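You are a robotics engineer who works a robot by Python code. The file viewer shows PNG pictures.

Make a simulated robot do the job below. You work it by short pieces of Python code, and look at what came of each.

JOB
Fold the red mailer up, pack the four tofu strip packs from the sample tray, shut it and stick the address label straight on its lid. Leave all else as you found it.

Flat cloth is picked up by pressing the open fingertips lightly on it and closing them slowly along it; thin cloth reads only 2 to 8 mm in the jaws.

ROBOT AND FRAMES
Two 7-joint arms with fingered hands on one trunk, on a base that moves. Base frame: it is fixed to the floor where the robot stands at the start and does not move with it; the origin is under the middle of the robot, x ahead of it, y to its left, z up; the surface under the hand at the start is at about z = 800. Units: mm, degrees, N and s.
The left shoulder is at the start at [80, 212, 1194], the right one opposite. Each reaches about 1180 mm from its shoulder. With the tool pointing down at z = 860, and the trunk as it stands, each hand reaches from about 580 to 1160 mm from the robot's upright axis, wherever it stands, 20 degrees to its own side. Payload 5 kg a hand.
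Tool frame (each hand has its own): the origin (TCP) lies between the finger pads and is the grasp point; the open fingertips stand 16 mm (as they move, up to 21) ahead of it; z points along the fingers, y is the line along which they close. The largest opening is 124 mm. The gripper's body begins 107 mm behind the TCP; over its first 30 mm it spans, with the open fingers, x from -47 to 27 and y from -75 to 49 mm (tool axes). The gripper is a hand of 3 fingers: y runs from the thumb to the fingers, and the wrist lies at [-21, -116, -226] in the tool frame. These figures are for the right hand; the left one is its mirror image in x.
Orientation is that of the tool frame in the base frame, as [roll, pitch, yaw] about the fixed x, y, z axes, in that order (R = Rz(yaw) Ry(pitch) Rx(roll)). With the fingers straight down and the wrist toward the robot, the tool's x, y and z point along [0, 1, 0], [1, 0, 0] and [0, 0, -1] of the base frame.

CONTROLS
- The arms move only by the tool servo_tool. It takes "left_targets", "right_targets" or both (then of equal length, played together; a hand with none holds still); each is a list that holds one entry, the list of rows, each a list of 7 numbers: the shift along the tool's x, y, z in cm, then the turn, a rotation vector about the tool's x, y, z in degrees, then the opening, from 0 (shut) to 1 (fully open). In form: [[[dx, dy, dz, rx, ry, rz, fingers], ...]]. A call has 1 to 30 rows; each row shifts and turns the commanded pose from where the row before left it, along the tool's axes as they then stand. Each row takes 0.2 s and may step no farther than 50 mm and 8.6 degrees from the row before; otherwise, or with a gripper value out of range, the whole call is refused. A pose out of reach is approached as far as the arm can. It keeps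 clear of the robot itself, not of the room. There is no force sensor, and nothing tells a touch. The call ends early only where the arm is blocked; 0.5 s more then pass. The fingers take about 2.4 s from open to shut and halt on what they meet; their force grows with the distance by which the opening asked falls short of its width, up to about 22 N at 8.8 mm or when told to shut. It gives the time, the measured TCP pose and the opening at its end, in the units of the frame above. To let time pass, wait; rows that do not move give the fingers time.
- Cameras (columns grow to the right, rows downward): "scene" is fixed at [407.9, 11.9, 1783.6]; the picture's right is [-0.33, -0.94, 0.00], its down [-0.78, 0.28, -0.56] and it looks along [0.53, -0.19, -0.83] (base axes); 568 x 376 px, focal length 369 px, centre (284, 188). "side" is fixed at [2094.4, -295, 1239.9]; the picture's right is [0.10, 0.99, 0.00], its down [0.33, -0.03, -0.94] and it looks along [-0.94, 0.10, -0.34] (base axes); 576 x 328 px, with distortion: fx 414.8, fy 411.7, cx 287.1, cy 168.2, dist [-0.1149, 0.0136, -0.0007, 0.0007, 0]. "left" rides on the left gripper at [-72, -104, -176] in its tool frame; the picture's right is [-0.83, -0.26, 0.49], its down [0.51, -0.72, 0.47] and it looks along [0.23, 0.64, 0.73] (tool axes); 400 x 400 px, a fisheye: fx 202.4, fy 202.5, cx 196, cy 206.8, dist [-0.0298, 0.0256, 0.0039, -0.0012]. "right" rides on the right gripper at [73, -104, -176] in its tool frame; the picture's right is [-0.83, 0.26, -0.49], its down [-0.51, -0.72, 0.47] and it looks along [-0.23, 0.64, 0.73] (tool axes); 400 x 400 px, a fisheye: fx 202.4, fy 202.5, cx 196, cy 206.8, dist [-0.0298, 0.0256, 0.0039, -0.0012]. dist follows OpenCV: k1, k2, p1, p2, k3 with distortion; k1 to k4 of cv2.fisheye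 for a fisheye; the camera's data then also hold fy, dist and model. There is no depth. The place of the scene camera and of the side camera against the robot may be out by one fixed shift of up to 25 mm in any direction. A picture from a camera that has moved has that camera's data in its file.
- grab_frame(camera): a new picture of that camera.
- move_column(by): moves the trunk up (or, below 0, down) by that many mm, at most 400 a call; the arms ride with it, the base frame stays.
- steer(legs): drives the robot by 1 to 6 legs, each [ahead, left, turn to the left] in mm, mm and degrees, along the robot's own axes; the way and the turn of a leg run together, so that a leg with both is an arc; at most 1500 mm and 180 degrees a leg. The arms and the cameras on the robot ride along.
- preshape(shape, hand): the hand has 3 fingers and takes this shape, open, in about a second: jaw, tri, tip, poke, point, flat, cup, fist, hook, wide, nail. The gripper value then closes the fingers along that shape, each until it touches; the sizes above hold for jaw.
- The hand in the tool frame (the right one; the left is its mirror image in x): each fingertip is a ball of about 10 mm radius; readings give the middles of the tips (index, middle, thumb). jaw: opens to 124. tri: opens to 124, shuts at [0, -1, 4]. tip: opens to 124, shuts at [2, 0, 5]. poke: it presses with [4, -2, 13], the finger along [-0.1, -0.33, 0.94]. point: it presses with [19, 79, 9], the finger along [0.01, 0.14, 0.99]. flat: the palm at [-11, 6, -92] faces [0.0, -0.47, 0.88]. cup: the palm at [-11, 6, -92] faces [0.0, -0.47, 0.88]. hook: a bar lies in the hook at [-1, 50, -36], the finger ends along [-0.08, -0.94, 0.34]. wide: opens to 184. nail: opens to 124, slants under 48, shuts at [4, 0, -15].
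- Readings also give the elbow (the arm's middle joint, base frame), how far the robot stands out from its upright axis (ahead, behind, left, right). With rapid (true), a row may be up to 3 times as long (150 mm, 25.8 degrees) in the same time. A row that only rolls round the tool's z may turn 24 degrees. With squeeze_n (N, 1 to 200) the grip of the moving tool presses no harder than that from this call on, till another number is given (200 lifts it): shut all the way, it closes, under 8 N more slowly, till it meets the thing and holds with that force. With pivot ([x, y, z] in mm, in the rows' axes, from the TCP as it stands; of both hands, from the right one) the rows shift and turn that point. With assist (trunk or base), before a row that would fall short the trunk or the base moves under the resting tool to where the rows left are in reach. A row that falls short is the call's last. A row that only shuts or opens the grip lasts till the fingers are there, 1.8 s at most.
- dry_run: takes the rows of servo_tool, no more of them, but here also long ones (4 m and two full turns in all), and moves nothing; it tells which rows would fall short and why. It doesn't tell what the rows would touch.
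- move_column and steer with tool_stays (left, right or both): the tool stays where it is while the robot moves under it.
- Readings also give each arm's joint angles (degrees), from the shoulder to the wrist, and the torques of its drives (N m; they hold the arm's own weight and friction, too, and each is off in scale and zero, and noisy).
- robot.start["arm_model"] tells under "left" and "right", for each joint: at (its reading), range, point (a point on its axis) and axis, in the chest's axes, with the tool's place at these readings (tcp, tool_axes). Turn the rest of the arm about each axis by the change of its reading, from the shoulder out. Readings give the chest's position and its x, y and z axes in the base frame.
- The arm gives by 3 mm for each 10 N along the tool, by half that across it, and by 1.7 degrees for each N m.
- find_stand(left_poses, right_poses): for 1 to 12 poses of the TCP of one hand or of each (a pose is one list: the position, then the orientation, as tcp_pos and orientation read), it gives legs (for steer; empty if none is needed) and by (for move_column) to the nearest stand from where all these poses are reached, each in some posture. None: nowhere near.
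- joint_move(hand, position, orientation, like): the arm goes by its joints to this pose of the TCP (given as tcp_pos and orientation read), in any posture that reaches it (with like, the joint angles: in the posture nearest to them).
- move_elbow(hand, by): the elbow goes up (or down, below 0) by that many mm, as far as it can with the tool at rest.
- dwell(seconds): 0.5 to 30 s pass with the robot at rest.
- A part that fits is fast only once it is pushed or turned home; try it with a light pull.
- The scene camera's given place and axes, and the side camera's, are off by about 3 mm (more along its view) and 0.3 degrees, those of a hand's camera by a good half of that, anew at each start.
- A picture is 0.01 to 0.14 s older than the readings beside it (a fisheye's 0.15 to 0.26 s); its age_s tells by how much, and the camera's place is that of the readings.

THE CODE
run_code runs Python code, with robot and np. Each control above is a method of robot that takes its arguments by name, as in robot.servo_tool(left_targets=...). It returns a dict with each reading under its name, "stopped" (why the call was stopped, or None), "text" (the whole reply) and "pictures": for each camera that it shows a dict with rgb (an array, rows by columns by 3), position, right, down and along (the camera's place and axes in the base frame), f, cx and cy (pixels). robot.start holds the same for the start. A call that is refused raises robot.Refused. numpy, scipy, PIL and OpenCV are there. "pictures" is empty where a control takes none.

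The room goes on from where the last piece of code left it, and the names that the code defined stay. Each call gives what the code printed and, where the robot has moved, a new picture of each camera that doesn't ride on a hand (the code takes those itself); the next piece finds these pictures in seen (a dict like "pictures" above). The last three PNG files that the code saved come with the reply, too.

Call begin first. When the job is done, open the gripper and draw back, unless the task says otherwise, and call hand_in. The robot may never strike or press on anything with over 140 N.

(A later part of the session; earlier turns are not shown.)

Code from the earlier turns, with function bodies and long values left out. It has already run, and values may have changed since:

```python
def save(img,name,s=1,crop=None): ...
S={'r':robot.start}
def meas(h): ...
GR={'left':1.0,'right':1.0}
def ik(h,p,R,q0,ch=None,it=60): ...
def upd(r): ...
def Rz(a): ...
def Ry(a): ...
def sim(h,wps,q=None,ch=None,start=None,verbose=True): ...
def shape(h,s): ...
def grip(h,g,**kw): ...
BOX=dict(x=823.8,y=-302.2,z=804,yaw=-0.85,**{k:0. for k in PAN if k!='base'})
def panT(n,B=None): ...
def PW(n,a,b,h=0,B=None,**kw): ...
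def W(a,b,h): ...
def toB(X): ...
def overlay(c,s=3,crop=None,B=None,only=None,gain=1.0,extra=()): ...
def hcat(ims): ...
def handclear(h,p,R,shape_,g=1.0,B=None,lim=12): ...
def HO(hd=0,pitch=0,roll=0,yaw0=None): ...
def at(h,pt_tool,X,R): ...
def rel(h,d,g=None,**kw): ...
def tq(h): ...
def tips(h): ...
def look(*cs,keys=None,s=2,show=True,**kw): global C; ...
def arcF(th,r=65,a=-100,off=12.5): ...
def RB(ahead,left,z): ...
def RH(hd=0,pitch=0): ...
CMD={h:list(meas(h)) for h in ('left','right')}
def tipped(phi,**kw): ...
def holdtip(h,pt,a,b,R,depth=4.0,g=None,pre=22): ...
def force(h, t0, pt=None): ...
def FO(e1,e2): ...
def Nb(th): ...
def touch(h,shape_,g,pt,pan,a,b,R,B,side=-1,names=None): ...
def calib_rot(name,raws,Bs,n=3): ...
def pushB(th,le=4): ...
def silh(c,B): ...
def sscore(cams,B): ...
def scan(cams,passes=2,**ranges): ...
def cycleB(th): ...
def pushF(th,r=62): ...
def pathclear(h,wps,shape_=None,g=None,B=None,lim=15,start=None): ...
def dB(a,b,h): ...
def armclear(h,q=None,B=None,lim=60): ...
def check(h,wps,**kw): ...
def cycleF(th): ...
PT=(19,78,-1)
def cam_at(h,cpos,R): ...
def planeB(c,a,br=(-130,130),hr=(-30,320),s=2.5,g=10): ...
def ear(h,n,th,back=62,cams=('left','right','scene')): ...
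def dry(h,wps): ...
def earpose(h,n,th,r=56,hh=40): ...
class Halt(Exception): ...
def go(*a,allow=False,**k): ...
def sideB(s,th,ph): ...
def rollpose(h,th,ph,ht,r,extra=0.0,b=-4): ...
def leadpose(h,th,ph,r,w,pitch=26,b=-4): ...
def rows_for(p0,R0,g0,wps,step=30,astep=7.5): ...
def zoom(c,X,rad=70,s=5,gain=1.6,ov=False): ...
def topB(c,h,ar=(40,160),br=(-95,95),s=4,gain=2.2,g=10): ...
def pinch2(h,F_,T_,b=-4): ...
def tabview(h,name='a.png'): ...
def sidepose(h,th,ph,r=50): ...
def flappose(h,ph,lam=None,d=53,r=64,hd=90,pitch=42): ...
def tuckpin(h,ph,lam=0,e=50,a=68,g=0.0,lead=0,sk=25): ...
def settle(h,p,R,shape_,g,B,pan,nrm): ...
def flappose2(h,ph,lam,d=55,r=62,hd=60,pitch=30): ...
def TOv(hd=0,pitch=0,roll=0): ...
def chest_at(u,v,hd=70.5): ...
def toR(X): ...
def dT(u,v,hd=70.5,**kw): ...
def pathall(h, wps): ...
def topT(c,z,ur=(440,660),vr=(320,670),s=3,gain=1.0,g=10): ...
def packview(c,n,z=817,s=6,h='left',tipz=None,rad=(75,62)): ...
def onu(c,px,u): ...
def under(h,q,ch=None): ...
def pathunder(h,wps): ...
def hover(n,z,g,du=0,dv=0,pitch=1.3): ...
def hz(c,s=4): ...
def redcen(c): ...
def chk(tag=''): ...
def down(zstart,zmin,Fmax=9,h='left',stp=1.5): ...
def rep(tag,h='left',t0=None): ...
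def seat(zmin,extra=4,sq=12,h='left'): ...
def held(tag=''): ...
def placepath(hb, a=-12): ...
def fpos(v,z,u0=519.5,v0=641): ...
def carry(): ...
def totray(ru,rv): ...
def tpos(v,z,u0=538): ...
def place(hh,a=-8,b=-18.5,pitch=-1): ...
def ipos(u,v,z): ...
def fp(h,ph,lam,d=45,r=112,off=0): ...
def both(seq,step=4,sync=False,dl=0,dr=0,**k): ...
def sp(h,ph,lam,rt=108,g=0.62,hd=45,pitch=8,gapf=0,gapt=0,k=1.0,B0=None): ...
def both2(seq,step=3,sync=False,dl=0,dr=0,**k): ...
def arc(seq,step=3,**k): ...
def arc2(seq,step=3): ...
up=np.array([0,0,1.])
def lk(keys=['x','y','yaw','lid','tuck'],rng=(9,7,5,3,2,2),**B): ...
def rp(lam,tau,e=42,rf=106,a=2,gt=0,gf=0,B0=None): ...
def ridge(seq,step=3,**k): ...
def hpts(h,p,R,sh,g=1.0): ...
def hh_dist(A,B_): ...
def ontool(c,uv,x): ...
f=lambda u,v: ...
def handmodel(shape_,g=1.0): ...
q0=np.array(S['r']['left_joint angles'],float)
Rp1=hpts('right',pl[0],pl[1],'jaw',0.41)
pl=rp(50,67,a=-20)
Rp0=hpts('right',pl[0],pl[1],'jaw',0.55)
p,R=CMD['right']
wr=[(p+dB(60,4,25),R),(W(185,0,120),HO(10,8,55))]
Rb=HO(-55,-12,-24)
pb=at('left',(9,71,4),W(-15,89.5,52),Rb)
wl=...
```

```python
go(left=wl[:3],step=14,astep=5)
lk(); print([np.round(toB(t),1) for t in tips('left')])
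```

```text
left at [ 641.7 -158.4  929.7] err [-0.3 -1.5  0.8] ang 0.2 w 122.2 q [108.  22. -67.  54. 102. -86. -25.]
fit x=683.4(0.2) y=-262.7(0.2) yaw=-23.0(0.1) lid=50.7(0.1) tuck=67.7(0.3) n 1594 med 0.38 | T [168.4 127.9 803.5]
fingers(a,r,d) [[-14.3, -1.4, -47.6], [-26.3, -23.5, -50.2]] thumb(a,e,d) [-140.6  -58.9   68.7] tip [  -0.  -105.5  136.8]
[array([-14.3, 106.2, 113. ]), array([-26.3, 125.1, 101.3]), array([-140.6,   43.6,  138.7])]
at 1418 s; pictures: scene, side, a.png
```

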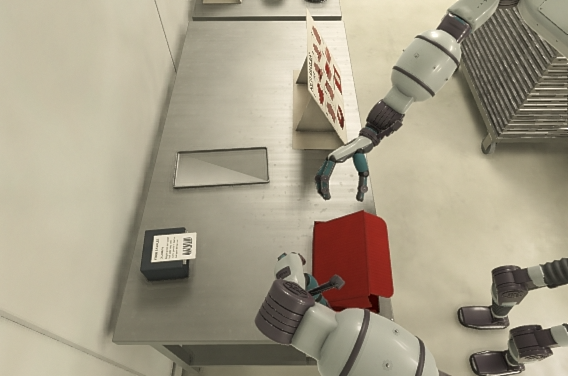

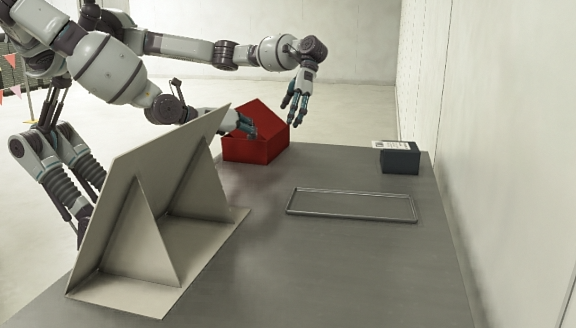

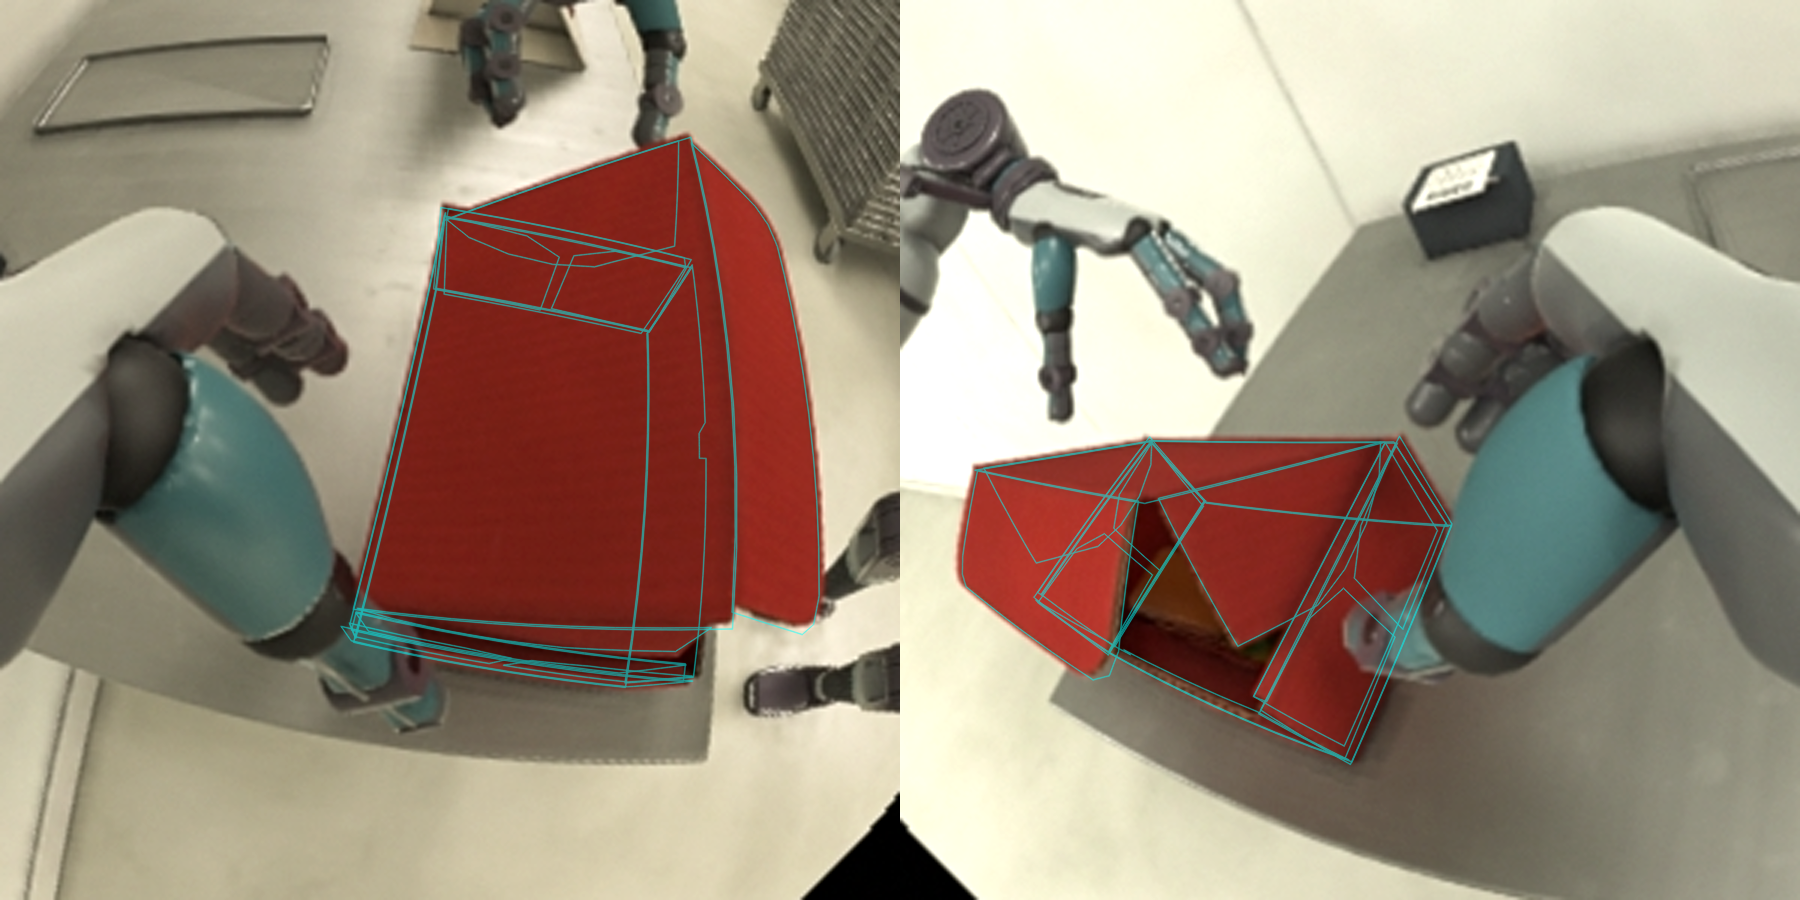

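```python
Rb=HO(-55,-12,-24); pb=at('left',(9,71,4),W(-15,90,52),Rb)
w=[(pb+dB(0,10,0),Rb),(pb,Rb)]; print(pathclear('left',w)); go(left=w[:1],step=7,quiet=True); go(left=w[1:],step=3,sync=False)
p,R,g,B,pit=rp(50.5,67,e=46,a=-14,gt=6,gf=6)
wr=[(W(175,-20,195),HO(10,5,30),g),(p+up*45+dB(70,0,0),R,g),(p+up*30,R,g),(p,R,g)]; pathall('right',wr)
print(hh_dist(hpts('left',*meas('left'),'jaw',1),hpts('right',p,R,'jaw',g)))
```

```text
{'B': (1.8, 'indexT', 1), 'sL': (9.7, 'thumb', 0), 'pL': (10.9, 'thumb', 0), 'lid': (9.6, 'index', 1), 'eBL': (13.6, 'thumbT', 0), 'dL': (8.8, 'thumb', 1)}
left at [ 634.1 -169.8  869.2] err [-0.3  3.   0.3] ang 0.4 w 122.2 q [103.  24. -67.  57. 101. -82. -26.]
right arm-box [] room {'card': (145, 'hand'), 'wall': (543, 'fing'), 'disp': (469, 'hand'), 'table': (159, 'hand')} hand-box {'lid': (6.4, 'midT', 3), 'tuck': (7.6, 'thumbT', 3)} | right hand would fall short: row 3, 4 (row 3: joint 2 at its end (1 is at the shoulder); short by 21.0 mm and 0.0 degrees; another posture of the arm reaches the last pose; with assist the robot looks for a place from which the rows are in reach)
(88, np.str_('index'), np.str_('index'))
at 1421 s; pictures: scene, side
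```

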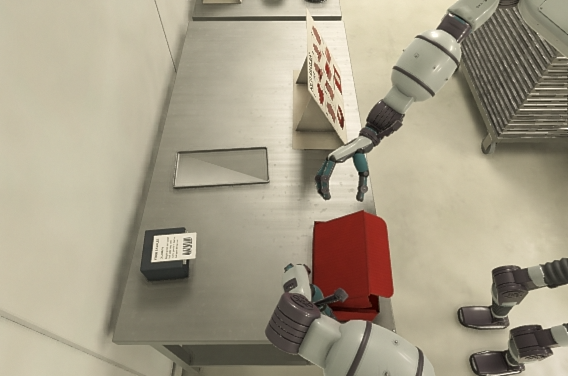

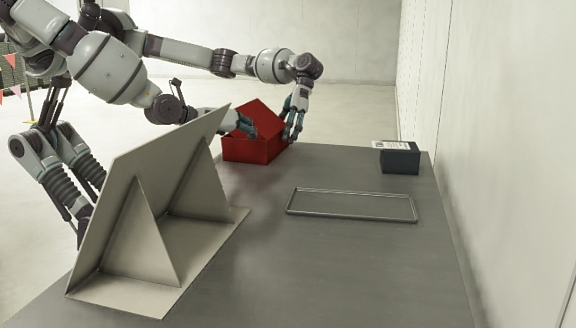

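```python
def rp2(lam,tau,e=46,rf=104,a=-8,gt=0,gf=0,rol=20,B0=None):
    B=dict(BOX if B0 is None else B0,lid=lam,tuck=tau)
    T=PW('tuck',a,304.5+e,-12.5-gt,B=B); Fi=PW('lid',a,154.5+rf,-12.5-gf,B=B); v=Fi-T; L=np.linalg.norm(v)
    dz=2*np.cos(np.radians(rol))+max(15.5*np.sin(np.radians(rol)),-8.5*np.sin(np.radians(rol)))   # lowest fingertip under the thumb tip
    pit=np.degrees(np.arcsin(v[2]/L)+np.arcsin(dz/L)); R=HO(0,pit,0,B['yaw'])@Ry(-rol); w=np.sqrt(L*L-dz*dz); g=(w-20)/124
    return T-R@np.array([0,-w/2,3]),R,float(g),B,pit
print(np.round(Rz(-BOX['yaw'])@rp2(50,67)[1],2))
for rol in (12,20,28):
    seq=[rp2(50.5,67,gt=6,gf=6,rol=rol),rp2(51,86,rol=rol),rp2(53,107,rol=rol),rp2(67,107,rol=rol)]
    p,R,g,B,pit=seq[0]
    wr=[(W(175,-20,195),HO(10,5,40),g),(p+up*45+dB(70,0,0),R,g),(p+up*30,R,g)]+[s[:3] for s in seq]
    print(rol,dry('right',wr)); print([handclear('right',s[0],s[1],'jaw',s[2],s[3],8) for s in seq]); sim('right',wr)
```

```text
[[-0.9  0.   0.3]
 [-0.   1.  -0. ]
 [-0.3 -0.  -0.9]]
12 right hand would fall short: row 4, 5, 6, 7, 8 (row 4: joint 2 at its end (1 is at the shoulder); short by 63.0 mm and 0.0 degrees; another posture of the arm reaches the last pose; with assist the robot looks for a place from which the rows are in reach)
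[{'lid': (7.3, 'indexT'), 'tuck': (6.7, 'thumbT')}, {'lid': (1.2, 'indexT'), 'tuck': (0.8, 'thumbT')}, {'lid': (1.0, 'indexT'), 'tuck': (0.9, 'thumbT')}, {'F': (1.8, 'thumbT'), 'lid': (1.0, 'indexT'), 'tuck': (0.9, 'thumbT')}]
sim right err 0.351 margin 2 {'card': (157, 'hand'), 'wall': (548, 'fing'), 'disp': (477, 'hand'), 'table': (164, 'hand')} q_end [-64. 145.  75. 126.   7. -95.  98.]
20 right hand would fall short: row 3, 4, 5, 6, 7, 8 (row 3: joint 2 at its end (1 is at the shoulder); short by 8.0 mm and 4.0 degrees; another posture of the arm reaches the last pose; with assist the robot looks for a place from which the rows are in reach)
[{'tuck': (6.7, 'thumbT')}, {'lid': (1.8, 'indexT'), 'tuck': (0.7, 'thumbT')}, {'lid': (1.5, 'indexT'), 'tuck': (0.9, 'thumbT')}, {'F': (1.8, 'thumbT'), 'lid': (1.5, 'indexT'), 'tuck': (0.9, 'thumbT')}]
sim right err 0.479 margin 2 {'card': (157, 'hand'), 'wall': (548, 'fing'), 'disp': (477, 'hand'), 'table': (167, 'hand')} q_end [-64. 145.  74. 126.   6. -98.  94.]
28 right hand would fall short: row 3, 4, 5, 6, 7, 8 (row 3: joint 2 at its end (1 is at the shoulder); short by 16.0 mm and 9.0 degrees; another posture of the arm reaches the last pose; with assist the robot looks for a place from which the rows are in reach)
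[{'tuck': (6.6, 'thumbT')}, {'lid': (2.3, 'indexT'), 'tuck': (0.7, 'thumbT')}, {'lid': (1.9, 'indexT'), 'tuck': (0.9, 'thumbT')}, {'F': (1.8, 'thumbT'), 'lid': (1.9, 'indexT'), 'tuck': (0.9, 'thumbT')}]
sim right err 0.431 margin 2 {'card': (157, 'hand'), 'wall': (548, 'fing'), 'disp': (477, 'hand'), 'table': (180, 'hand')} q_end [ -64.  145.   74.  130.    4. -113.   91.]
at 1421 s; pictures: scene, side
```

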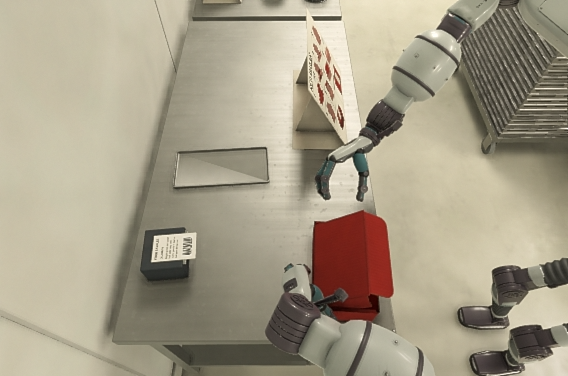

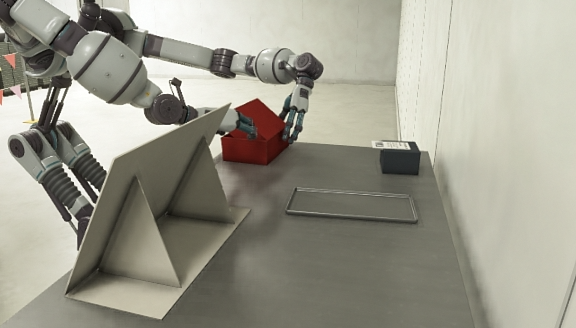

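```python
def rp2(lam,tau,e=46,rf=104,a=-8,gt=0,gf=0,rol=20,B0=None):
    B=dict(BOX if B0 is None else B0,lid=lam,tuck=tau)
    T=PW('tuck',a,304.5+e,-12.5-gt,B=B); Fi=PW('lid',a,154.5+rf,-12.5-gf,B=B); v=Fi-T; L=np.linalg.norm(v)
    dz=2*np.cos(np.radians(rol))+15.5*np.sin(np.radians(rol))
    pit=np.degrees(np.arcsin(v[2]/L)+np.arcsin(dz/L)); R=HO(0,pit,0,B['yaw'])@Ry(rol); w=np.sqrt(L*L-dz*dz); g=(w-20)/124
    return T-R@np.array([0,-w/2,3]),R,float(g),B,pit
for rol in (12,20,28,36):
    seq=[rp2(50.5,67,gt=6,gf=6,rol=rol),rp2(51,86,rol=rol),rp2(53,107,rol=rol),rp2(65,107,rol=rol)]
    p,R,g,B,pit=seq[0]
    wr=[(W(175,-20,195),HO(10,5,40),g),(p+up*45+dB(70,0,0),R,g),(p+up*30,R,g)]+[s[:3] for s in seq]
    print(rol,dry('right',wr)); print([handclear('right',s[0],s[1],'jaw',s[2],s[3],8) for s in seq]); sim('right',wr)
```

```text
12 every row is in reach
[{'lid': (6.1, 'midT'), 'tuck': (6.7, 'thumbT')}, {'lid': (0.2, 'midT'), 'tuck': (0.8, 'thumbT')}, {'lid': (0.2, 'midT'), 'tuck': (0.9, 'thumbT')}, {'F': (7.2, 'thumbT'), 'lid': (0.2, 'midT'), 'tuck': (0.9, 'thumbT')}]
sim right err 0.001 margin 2 {'card': (157, 'hand'), 'wall': (548, 'fing'), 'disp': (477, 'hand'), 'table': (155, 'hand')} q_end [-56. 145.  64. 126.   4. -80. 119.]
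20 every row is in reach
[{'lid': (6.1, 'midT'), 'tuck': (6.7, 'thumbT')}, {'lid': (0.2, 'midT'), 'tuck': (0.7, 'thumbT')}, {'lid': (0.2, 'midT'), 'tuck': (0.9, 'thumbT')}, {'F': (7.2, 'thumbT'), 'lid': (0.2, 'midT'), 'tuck': (0.9, 'thumbT')}]
sim right err 0.001 margin 2 {'card': (157, 'hand'), 'wall': (548, 'fing'), 'disp': (477, 'hand'), 'table': (149, 'hand')} q_end [-51. 144.  56. 126.  -3. -73. 132.]
28 every row is in reach
[{'lid': (6.1, 'midT'), 'tuck': (6.6, 'thumbT')}, {'lid': (0.2, 'midT'), 'tuck': (0.7, 'thumbT')}, {'lid': (0.3, 'midT'), 'tuck': (0.9, 'thumbT')}, {'F': (7.1, 'thumbT'), 'lid': (0.3, 'midT'), 'tuck': (0.9, 'thumbT')}]
sim right err 0.001 margin 4 {'card': (157, 'hand'), 'wall': (548, 'fing'), 'disp': (477, 'hand'), 'table': (142, 'hand')} q_end [-54. 140.  57. 126. -13. -66. 136.]
36 every row is in reach
[{'lid': (6.1, 'midT'), 'tuck': (6.6, 'thumbT')}, {'lid': (0.2, 'midT'), 'tuck': (0.7, 'thumbT')}, {'lid': (0.3, 'midT'), 'tuck': (0.8, 'thumbT')}, {'F': (7.1, 'thumbT'), 'lid': (0.3, 'midT'), 'tuck': (0.8, 'thumbT')}]
sim right err 0.001 margin 2 {'card': (157, 'hand'), 'wall': (548, 'fing'), 'disp': (477, 'hand'), 'table': (133, 'hand')} q_end [-64. 134.  66. 124. -22. -57. 137.]
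at 1421 s; pictures: scene, side
```

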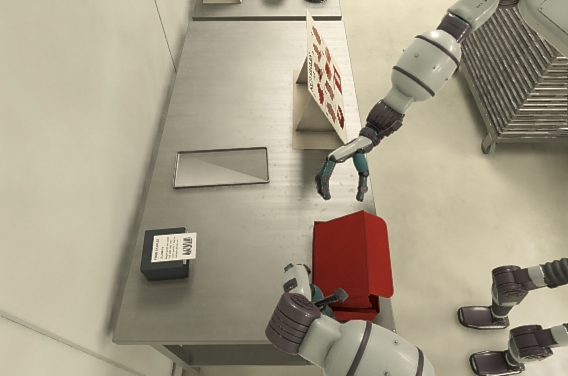

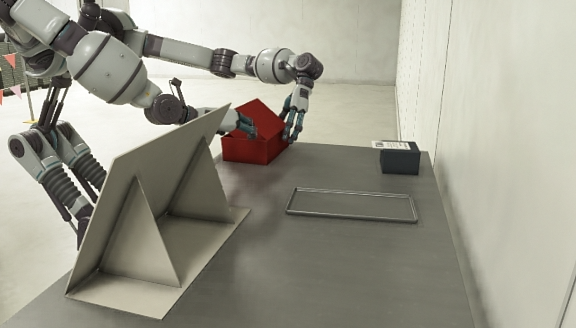

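```python
RK=dict(e=44,rf=104,a=-10,rol=22)
p,R,g,B,pit=rp2(50.5,67,gt=6,gf=6,**RK)
wr=[(W(175,-20,195),HO(10,5,40),g),(p+up*45+dB(70,0,0),R,g),(p+up*30,R,g)]; pathall('right',wr)
go(right=wr,step=14,astep=5,quiet=True); go(right=[(p,R,g)],step=6,sync=False)
def lk(keys=['x','y','yaw','lid','tuck'],rng=(9,7,5,3,2,2),h='right',**B):
    BOX.update(B); look('left','right','scene','side',keys=keys,show=False,rng=rng)
    save(hcat([overlay(C['left'],3,crop=(90,40,390,340),gain=1.2),overlay(C['right'],3,crop=(50,80,350,380),gain=1.2)]),'a.png')
    Rl,tl=panT('lid')
    t=(tips(h)-tl)@Rl-[0,154.5,0]; Rt,tt=panT('tuck'); print('fingers(a,r,d)',np.round(t[:2],1).tolist(),'thumb(a,e,d)',np.round((tips(h)[2]-tt)@Rt-[0,304.5,0],1),'tip',np.round(toB(PW('tuck',0,376.5,-2.5)),1),'brace',np.round(toB(tips('left')[0]),1))
lk()
```

```text
right arm-box [] room {'card': (157, 'hand'), 'wall': (548, 'fing'), 'disp': (477, 'hand'), 'table': (180, 'hand')} hand-box {'lid': (30.0, 'midT', 2), 'tuck': (33.7, 'thumbT', 2)} | every row is in reach
right at [ 658.9 -296.7  969. ] err [-0.2  0.6 -1.9] ang 0.4 w 74.2 q [-39. 143.  62. 115.  57. -48. 107.]
fit x=683.0(0.2) y=-264.2(0.2) yaw=-22.8(0.1) lid=49.8(0.1) tuck=67.2(0.3) n 1347 med 0.50 | T [168.5 126.3 803.5]
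fingers(a,r,d) [[-19.0, 107.5, -24.7], [2.7, 101.8, -17.4]] thumb(a,e,d) [-10.8  46.7 -14.6] tip [  -0.  -104.8  140.1] brace [-16.3  94.2  53. ]
at 1428 s; pictures: scene, side, a.png
```

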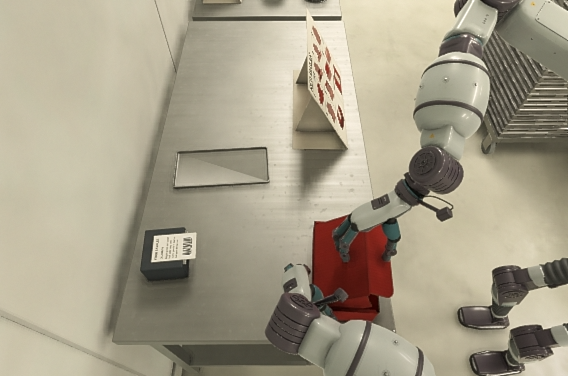

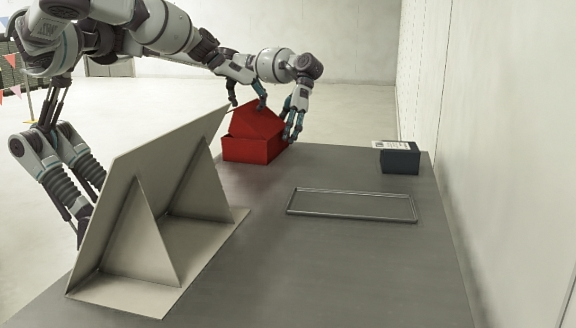

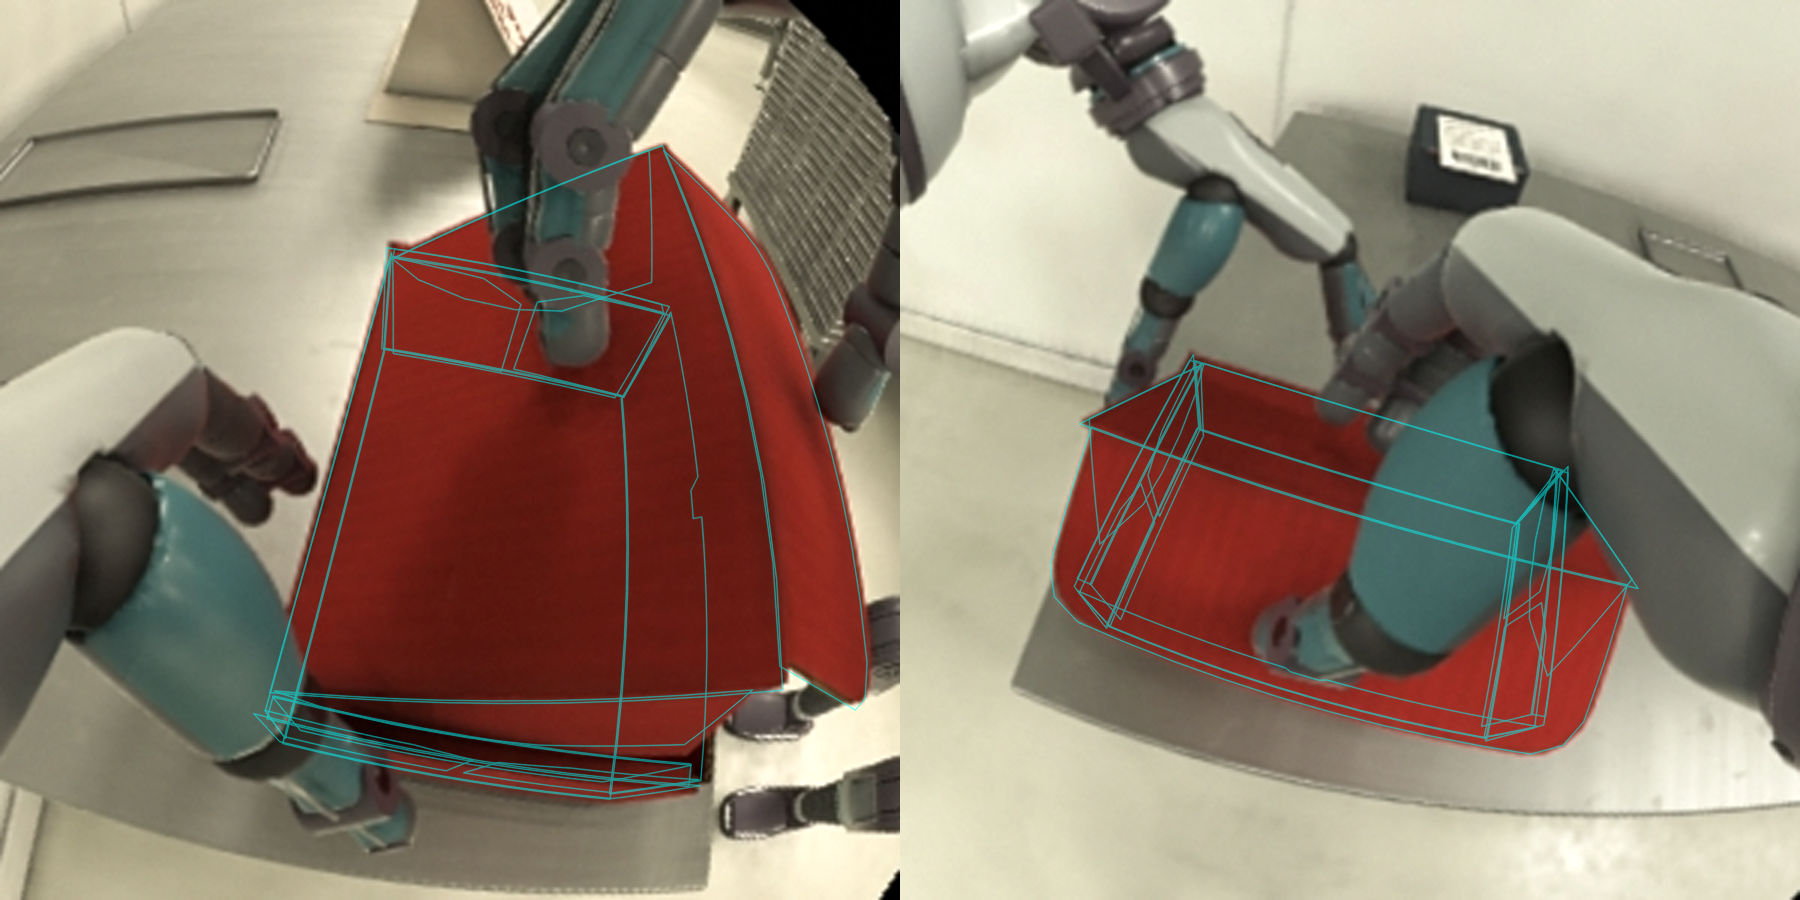

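```python
rel('left',dB(2,-5,0),step=2)
BC=dict(BOX)
def ridge(seq,step=3,**k):
    w=[rp2(a,b,B0=BC,**dict(RK,**k))[:3] for a,b in seq]; return go(right=w,step=step,astep=2,sync=False,quiet=True)
ridge([(50,70),(50.5,82),(51,95)],gf=1)
lk(lid=51.5,tuck=91); print(S['r']['right_gripper_width'],GR['right']*124)
```

```text
fit x=684.1(0.2) y=-261.8(0.2) yaw=-23.4(0.1) lid=53.4(0.1) tuck=86.0(0.3) n 1442 med 0.49 | T [168.7 129.  803.5]
fingers(a,r,d) [[-19.2, 112.0, -21.5], [1.8, 105.2, -16.8]] thumb(a,e,d) [-10.5  40.7 -10.3] tip [ -0.  -93.5 110.4] brace [-14.7  84.9  52.9]
59.6 58.86789226824669
at 1431 s; pictures: scene, side, a.png
```

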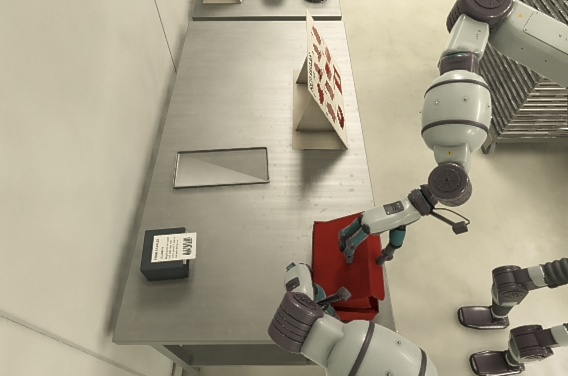

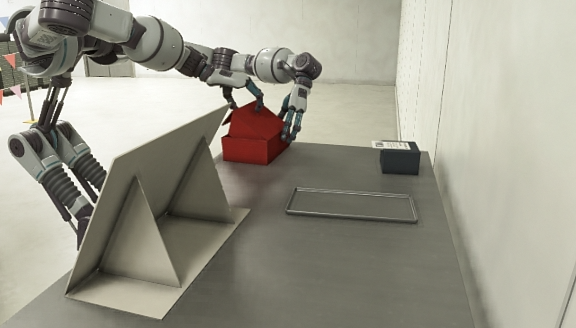

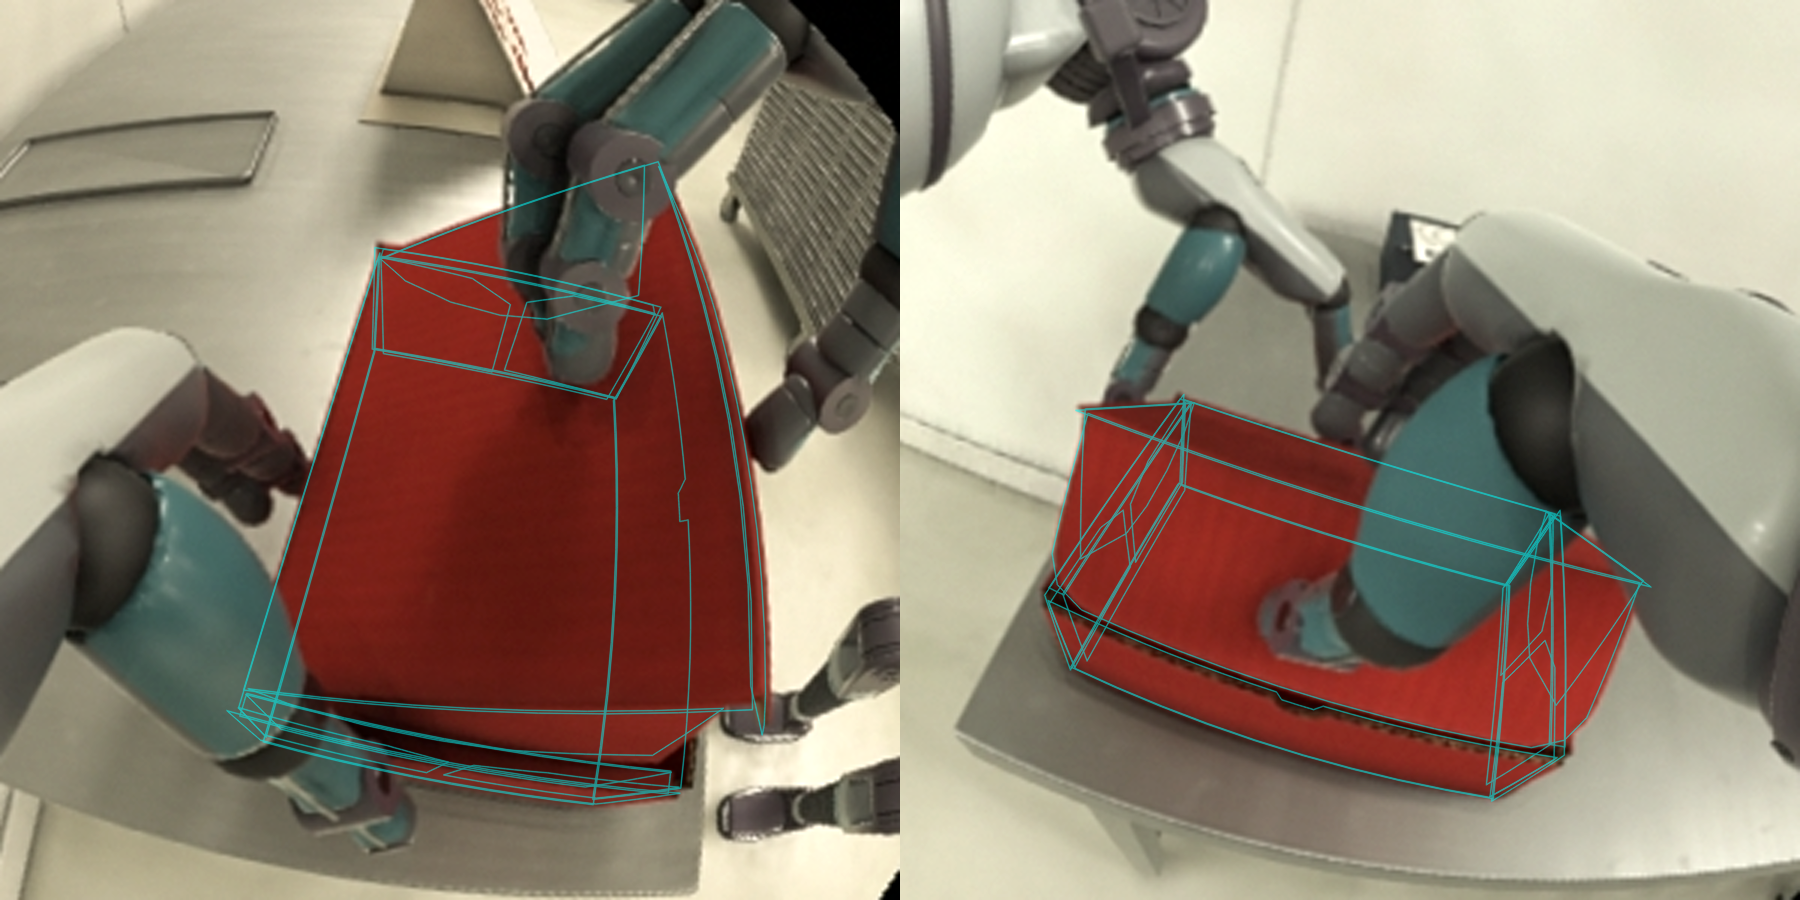

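```python
BC=dict(BOX)
ridge([(53.5,95),(54,104)],gf=1,gt=-2,e=42)
lk(['x','y','yaw','lid','tuck','F'],lid=55,tuck=102); print(S['r']['right_gripper_width'],GR['right']*124,'wall top',toB(PW('F',50,-154,0)))
```

```text
fit x=686.1(0.2) y=-259.6(0.2) yaw=-24.1(0.1) lid=56.1(0.2) tuck=99.8(0.5) F=89.1(0.3) n 1373 med 0.44 | T [169.9 131.7 803.5]
fingers(a,r,d) [[-21.1, 112.6, -20.7], [1.2, 105.2, -15.3]] thumb(a,e,d) [-13.4  40.2 -11.1] tip [  0.  -80.2  93.3] brace [-15.6  84.6  53.9]
53.0 51.907309044052454 wall top [ 50.  -77.7  76.5]
at 1433 s; pictures: scene, side, a.png
```

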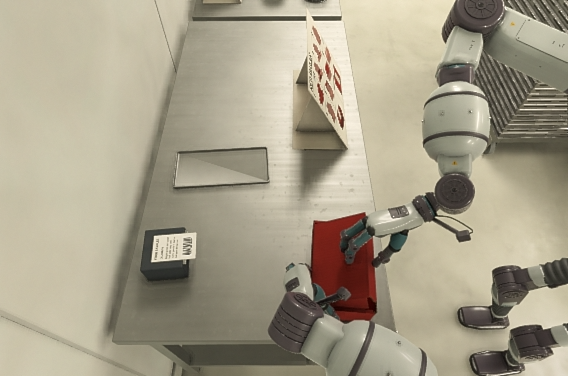

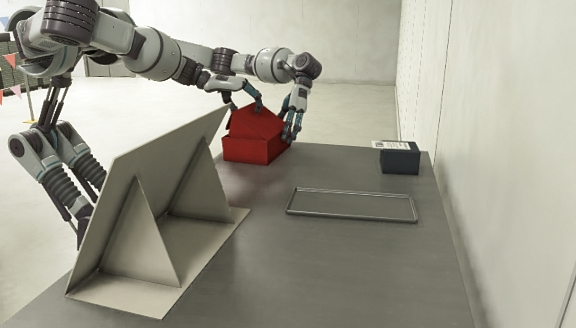

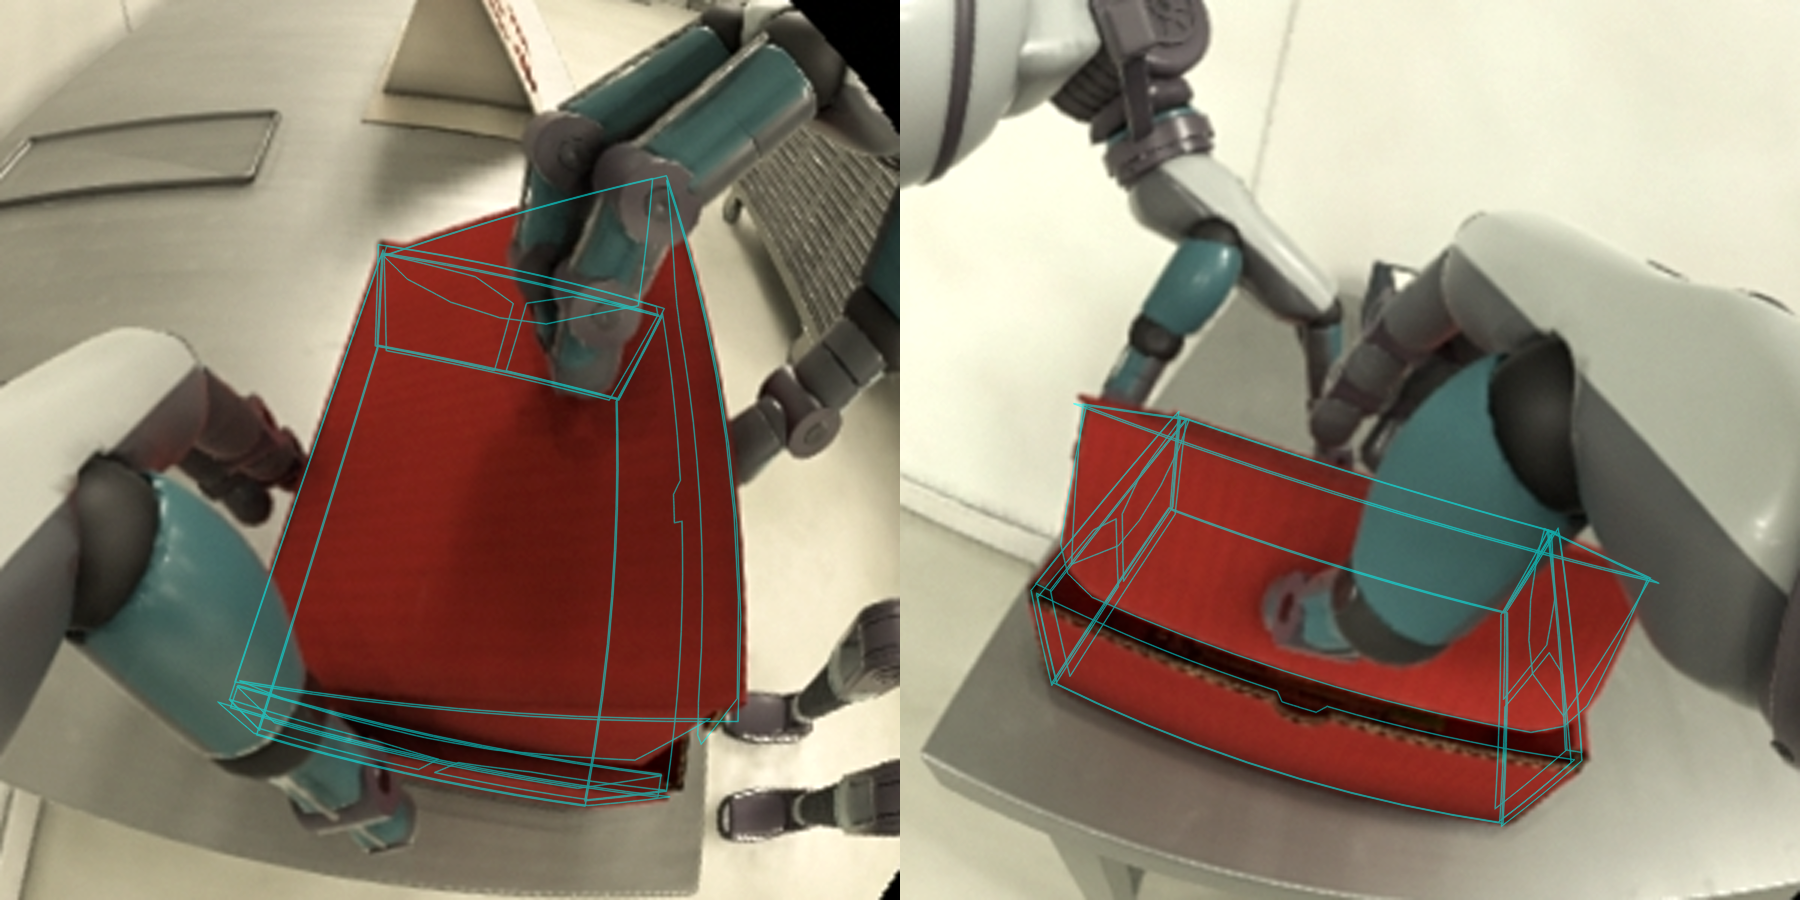

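```python
BOX['F']=86; BC=dict(BOX)
ridge([(56,106),(59,106.5)],gf=0,gt=-2,e=41)
lk(['x','y','yaw','lid','tuck','F'],lid=59.5,tuck=104); print(S['r']['right_gripper_width'],GR['right']*124,'wall top',toB(PW('F',50,-154,0)))
```

```text
fit x=681.3(0.2) y=-262.1(0.2) yaw=-21.3(0.1) lid=60.3(0.2) tuck=112.3(0.5) F=88.5(0.3) n 1385 med 0.46 | T [166.2 127.7 803.5]
fingers(a,r,d) [[-16.6, 107.1, -21.5], [5.4, 100.7, -15.9]] thumb(a,e,d) [-12.3  37.5 -10.7] tip [ -0.  -65.7  78. ] brace [-16.5  84.9  52.7]
49.3 49.31639908510503 wall top [ 50.  -78.5  76.5]
at 1436 s; pictures: scene, side, a.png
```

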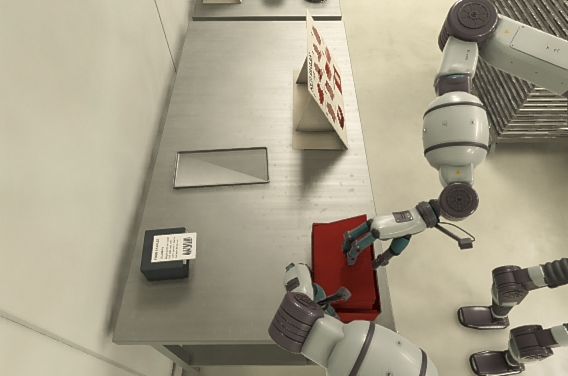

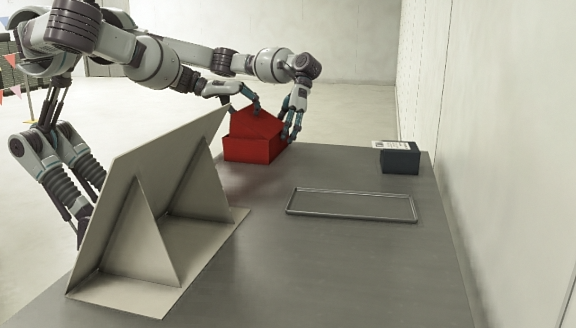

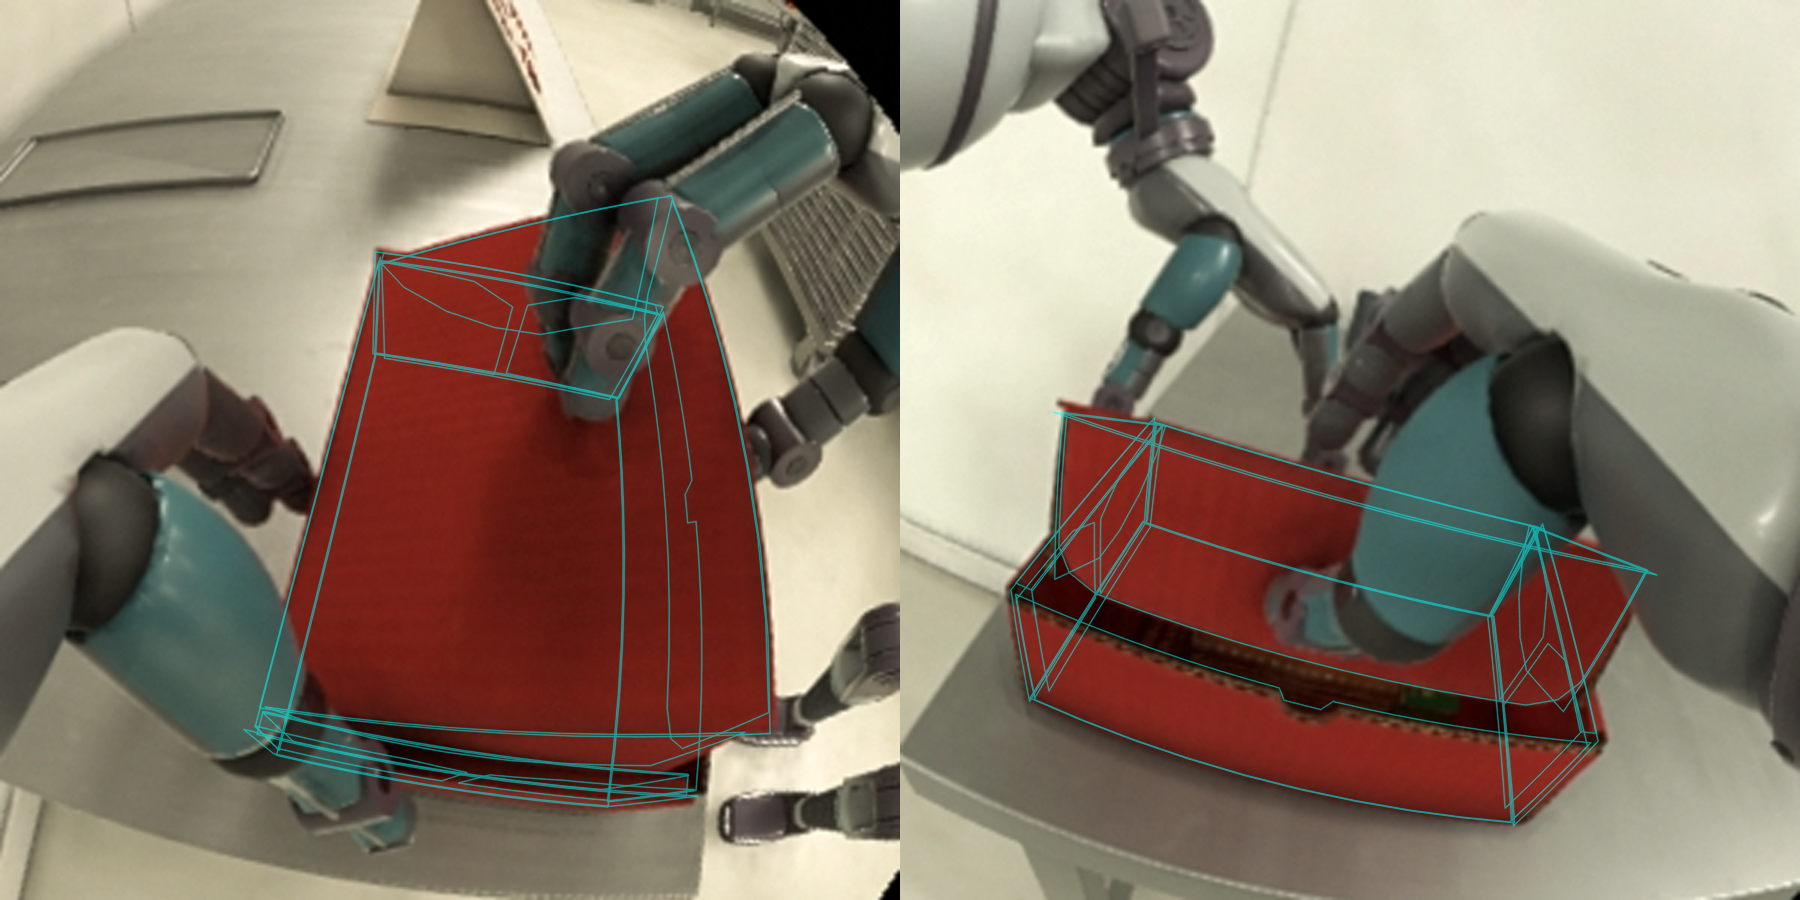

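```python
BC=dict(BOX)
ridge([(62,107),(65,104),(69,102)],gf=-2,gt=-1.8,e=38,rf=101)
lk(['x','y','yaw','lid','tuck'],lid=69,tuck=102); print(S['r']['right_gripper_width'],GR['right']*124,'wall top',toB(PW('F',50,-154,0)))
```

```text
fit x=681.3(0.2) y=-261.3(0.2) yaw=-21.5(0.1) lid=69.3(0.2) tuck=101.4(1.4) n 1348 med 0.49 | T [165.9 128.5 803.5]
fingers(a,r,d) [[-19.7, 109.2, -17.4], [1.6, 102.9, -12.0]] thumb(a,e,d) [-10.   39.2 -12.1] tip [  0.  -77.8  57. ] brace [-8.3 87.1 53.7]
50.9 50.566649141102545 wall top [ 50.  -78.5  76.5]
at 1439 s; pictures: scene, side, a.png
```

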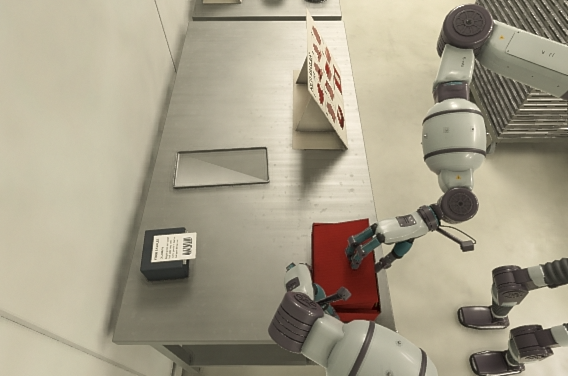

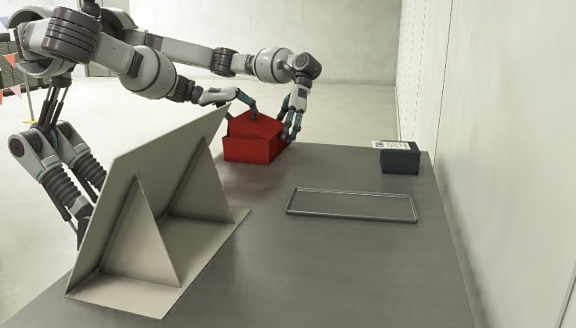

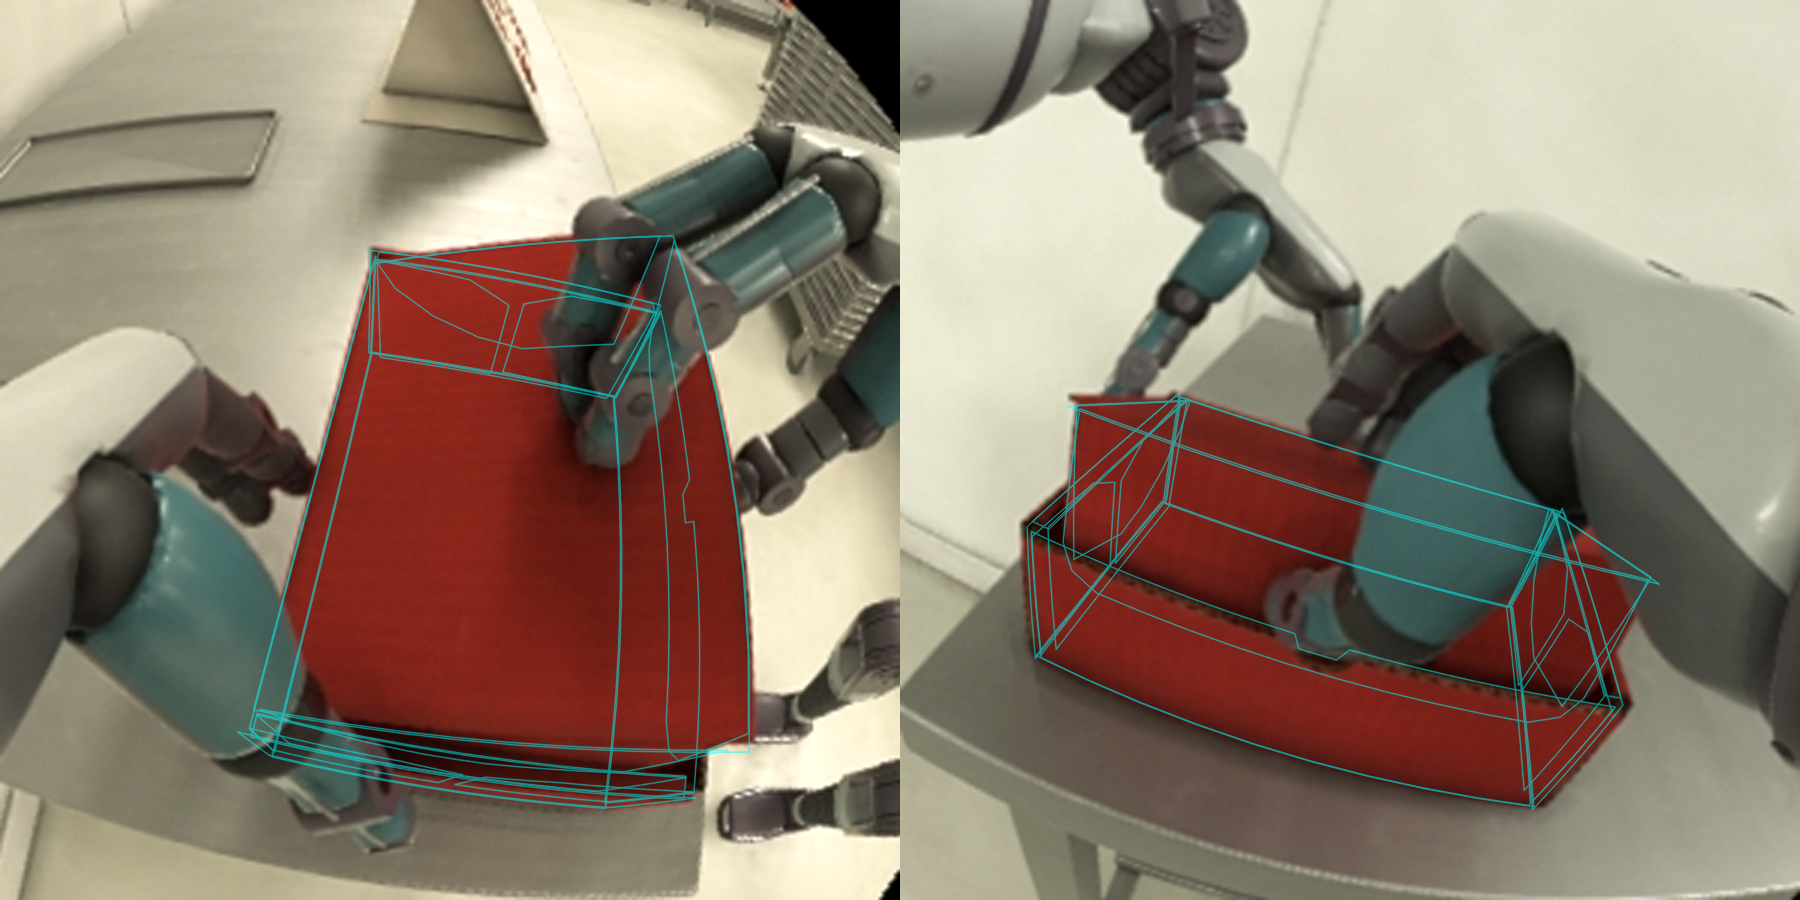

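```python
BC=dict(BOX); Rk=CMD['right'][1]
def fl(lam,g,rf=103,a=2,R=None,d=-12):
    R=Rk if R is None else R; B=dict(BC,lid=lam,tuck=float(np.interp(lam,[69,80,90],[100,95,90])))
    return PW('lid',a,154.5+rf,d,B=B)-R@np.array([-16,62*g+10,5]),R,g,B
seq=[fl(69.3,0.5),fl(69.5,0.6),fl(70,0.7),fl(76,0.7),fl(82,0.7)]
for s in seq: print(handclear('right',s[0],s[1],'jaw',s[2],s[3],20))
print(dry('right',[s[:2] for s in seq]))
go(right=[s[:3] for s in seq[:3]],step=2,sync=False,quiet=True); upd(robot.dwell(seconds=0.5)); print(S['r']['right_gripper_width'],np.round(toB(tips('right')[2])))
t0=tq('right')
if toB(tips('right')[2])[1]<-100:
    go(right=[s[:3] for s in seq[3:]],step=3,sync=False,quiet=True)
    lk(['x','y','yaw','lid'],lid=82,tuck=95); print(force('right',t0))
```

```text
{'F': (6.8, 'thumbT'), 'lid': (-0.2, 'midT'), 'tuck': (8.5, 'thumbT')}
{'F': (13.5, 'thumbT'), 'lid': (-0.2, 'midT'), 'tuck': (18.0, 'thumbT')}
{'lid': (-0.3, 'midT')}
{'lid': (-0.3, 'midT')}
{'lid': (-0.3, 'midT')}
every row is in reach
87.4 [ -13. -112.   73.]
fit x=682.3(0.2) y=-261.9(0.2) yaw=-21.4(0.1) lid=81.5(0.2) n 1380 med 0.50 | T [167.  128.3 803.5]
fingers(a,r,d) [[-23.3, 108.3, -20.8], [0.2, 102.8, -13.2]] thumb(a,e,d) [-15.2  44.  -45.1] tip [ -0.  -78.2  25.1] brace [-9.5 87.5 53.5]
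[-0.8 -1.8 -2.4]
at 1445 s; pictures: scene, side, a.png
```

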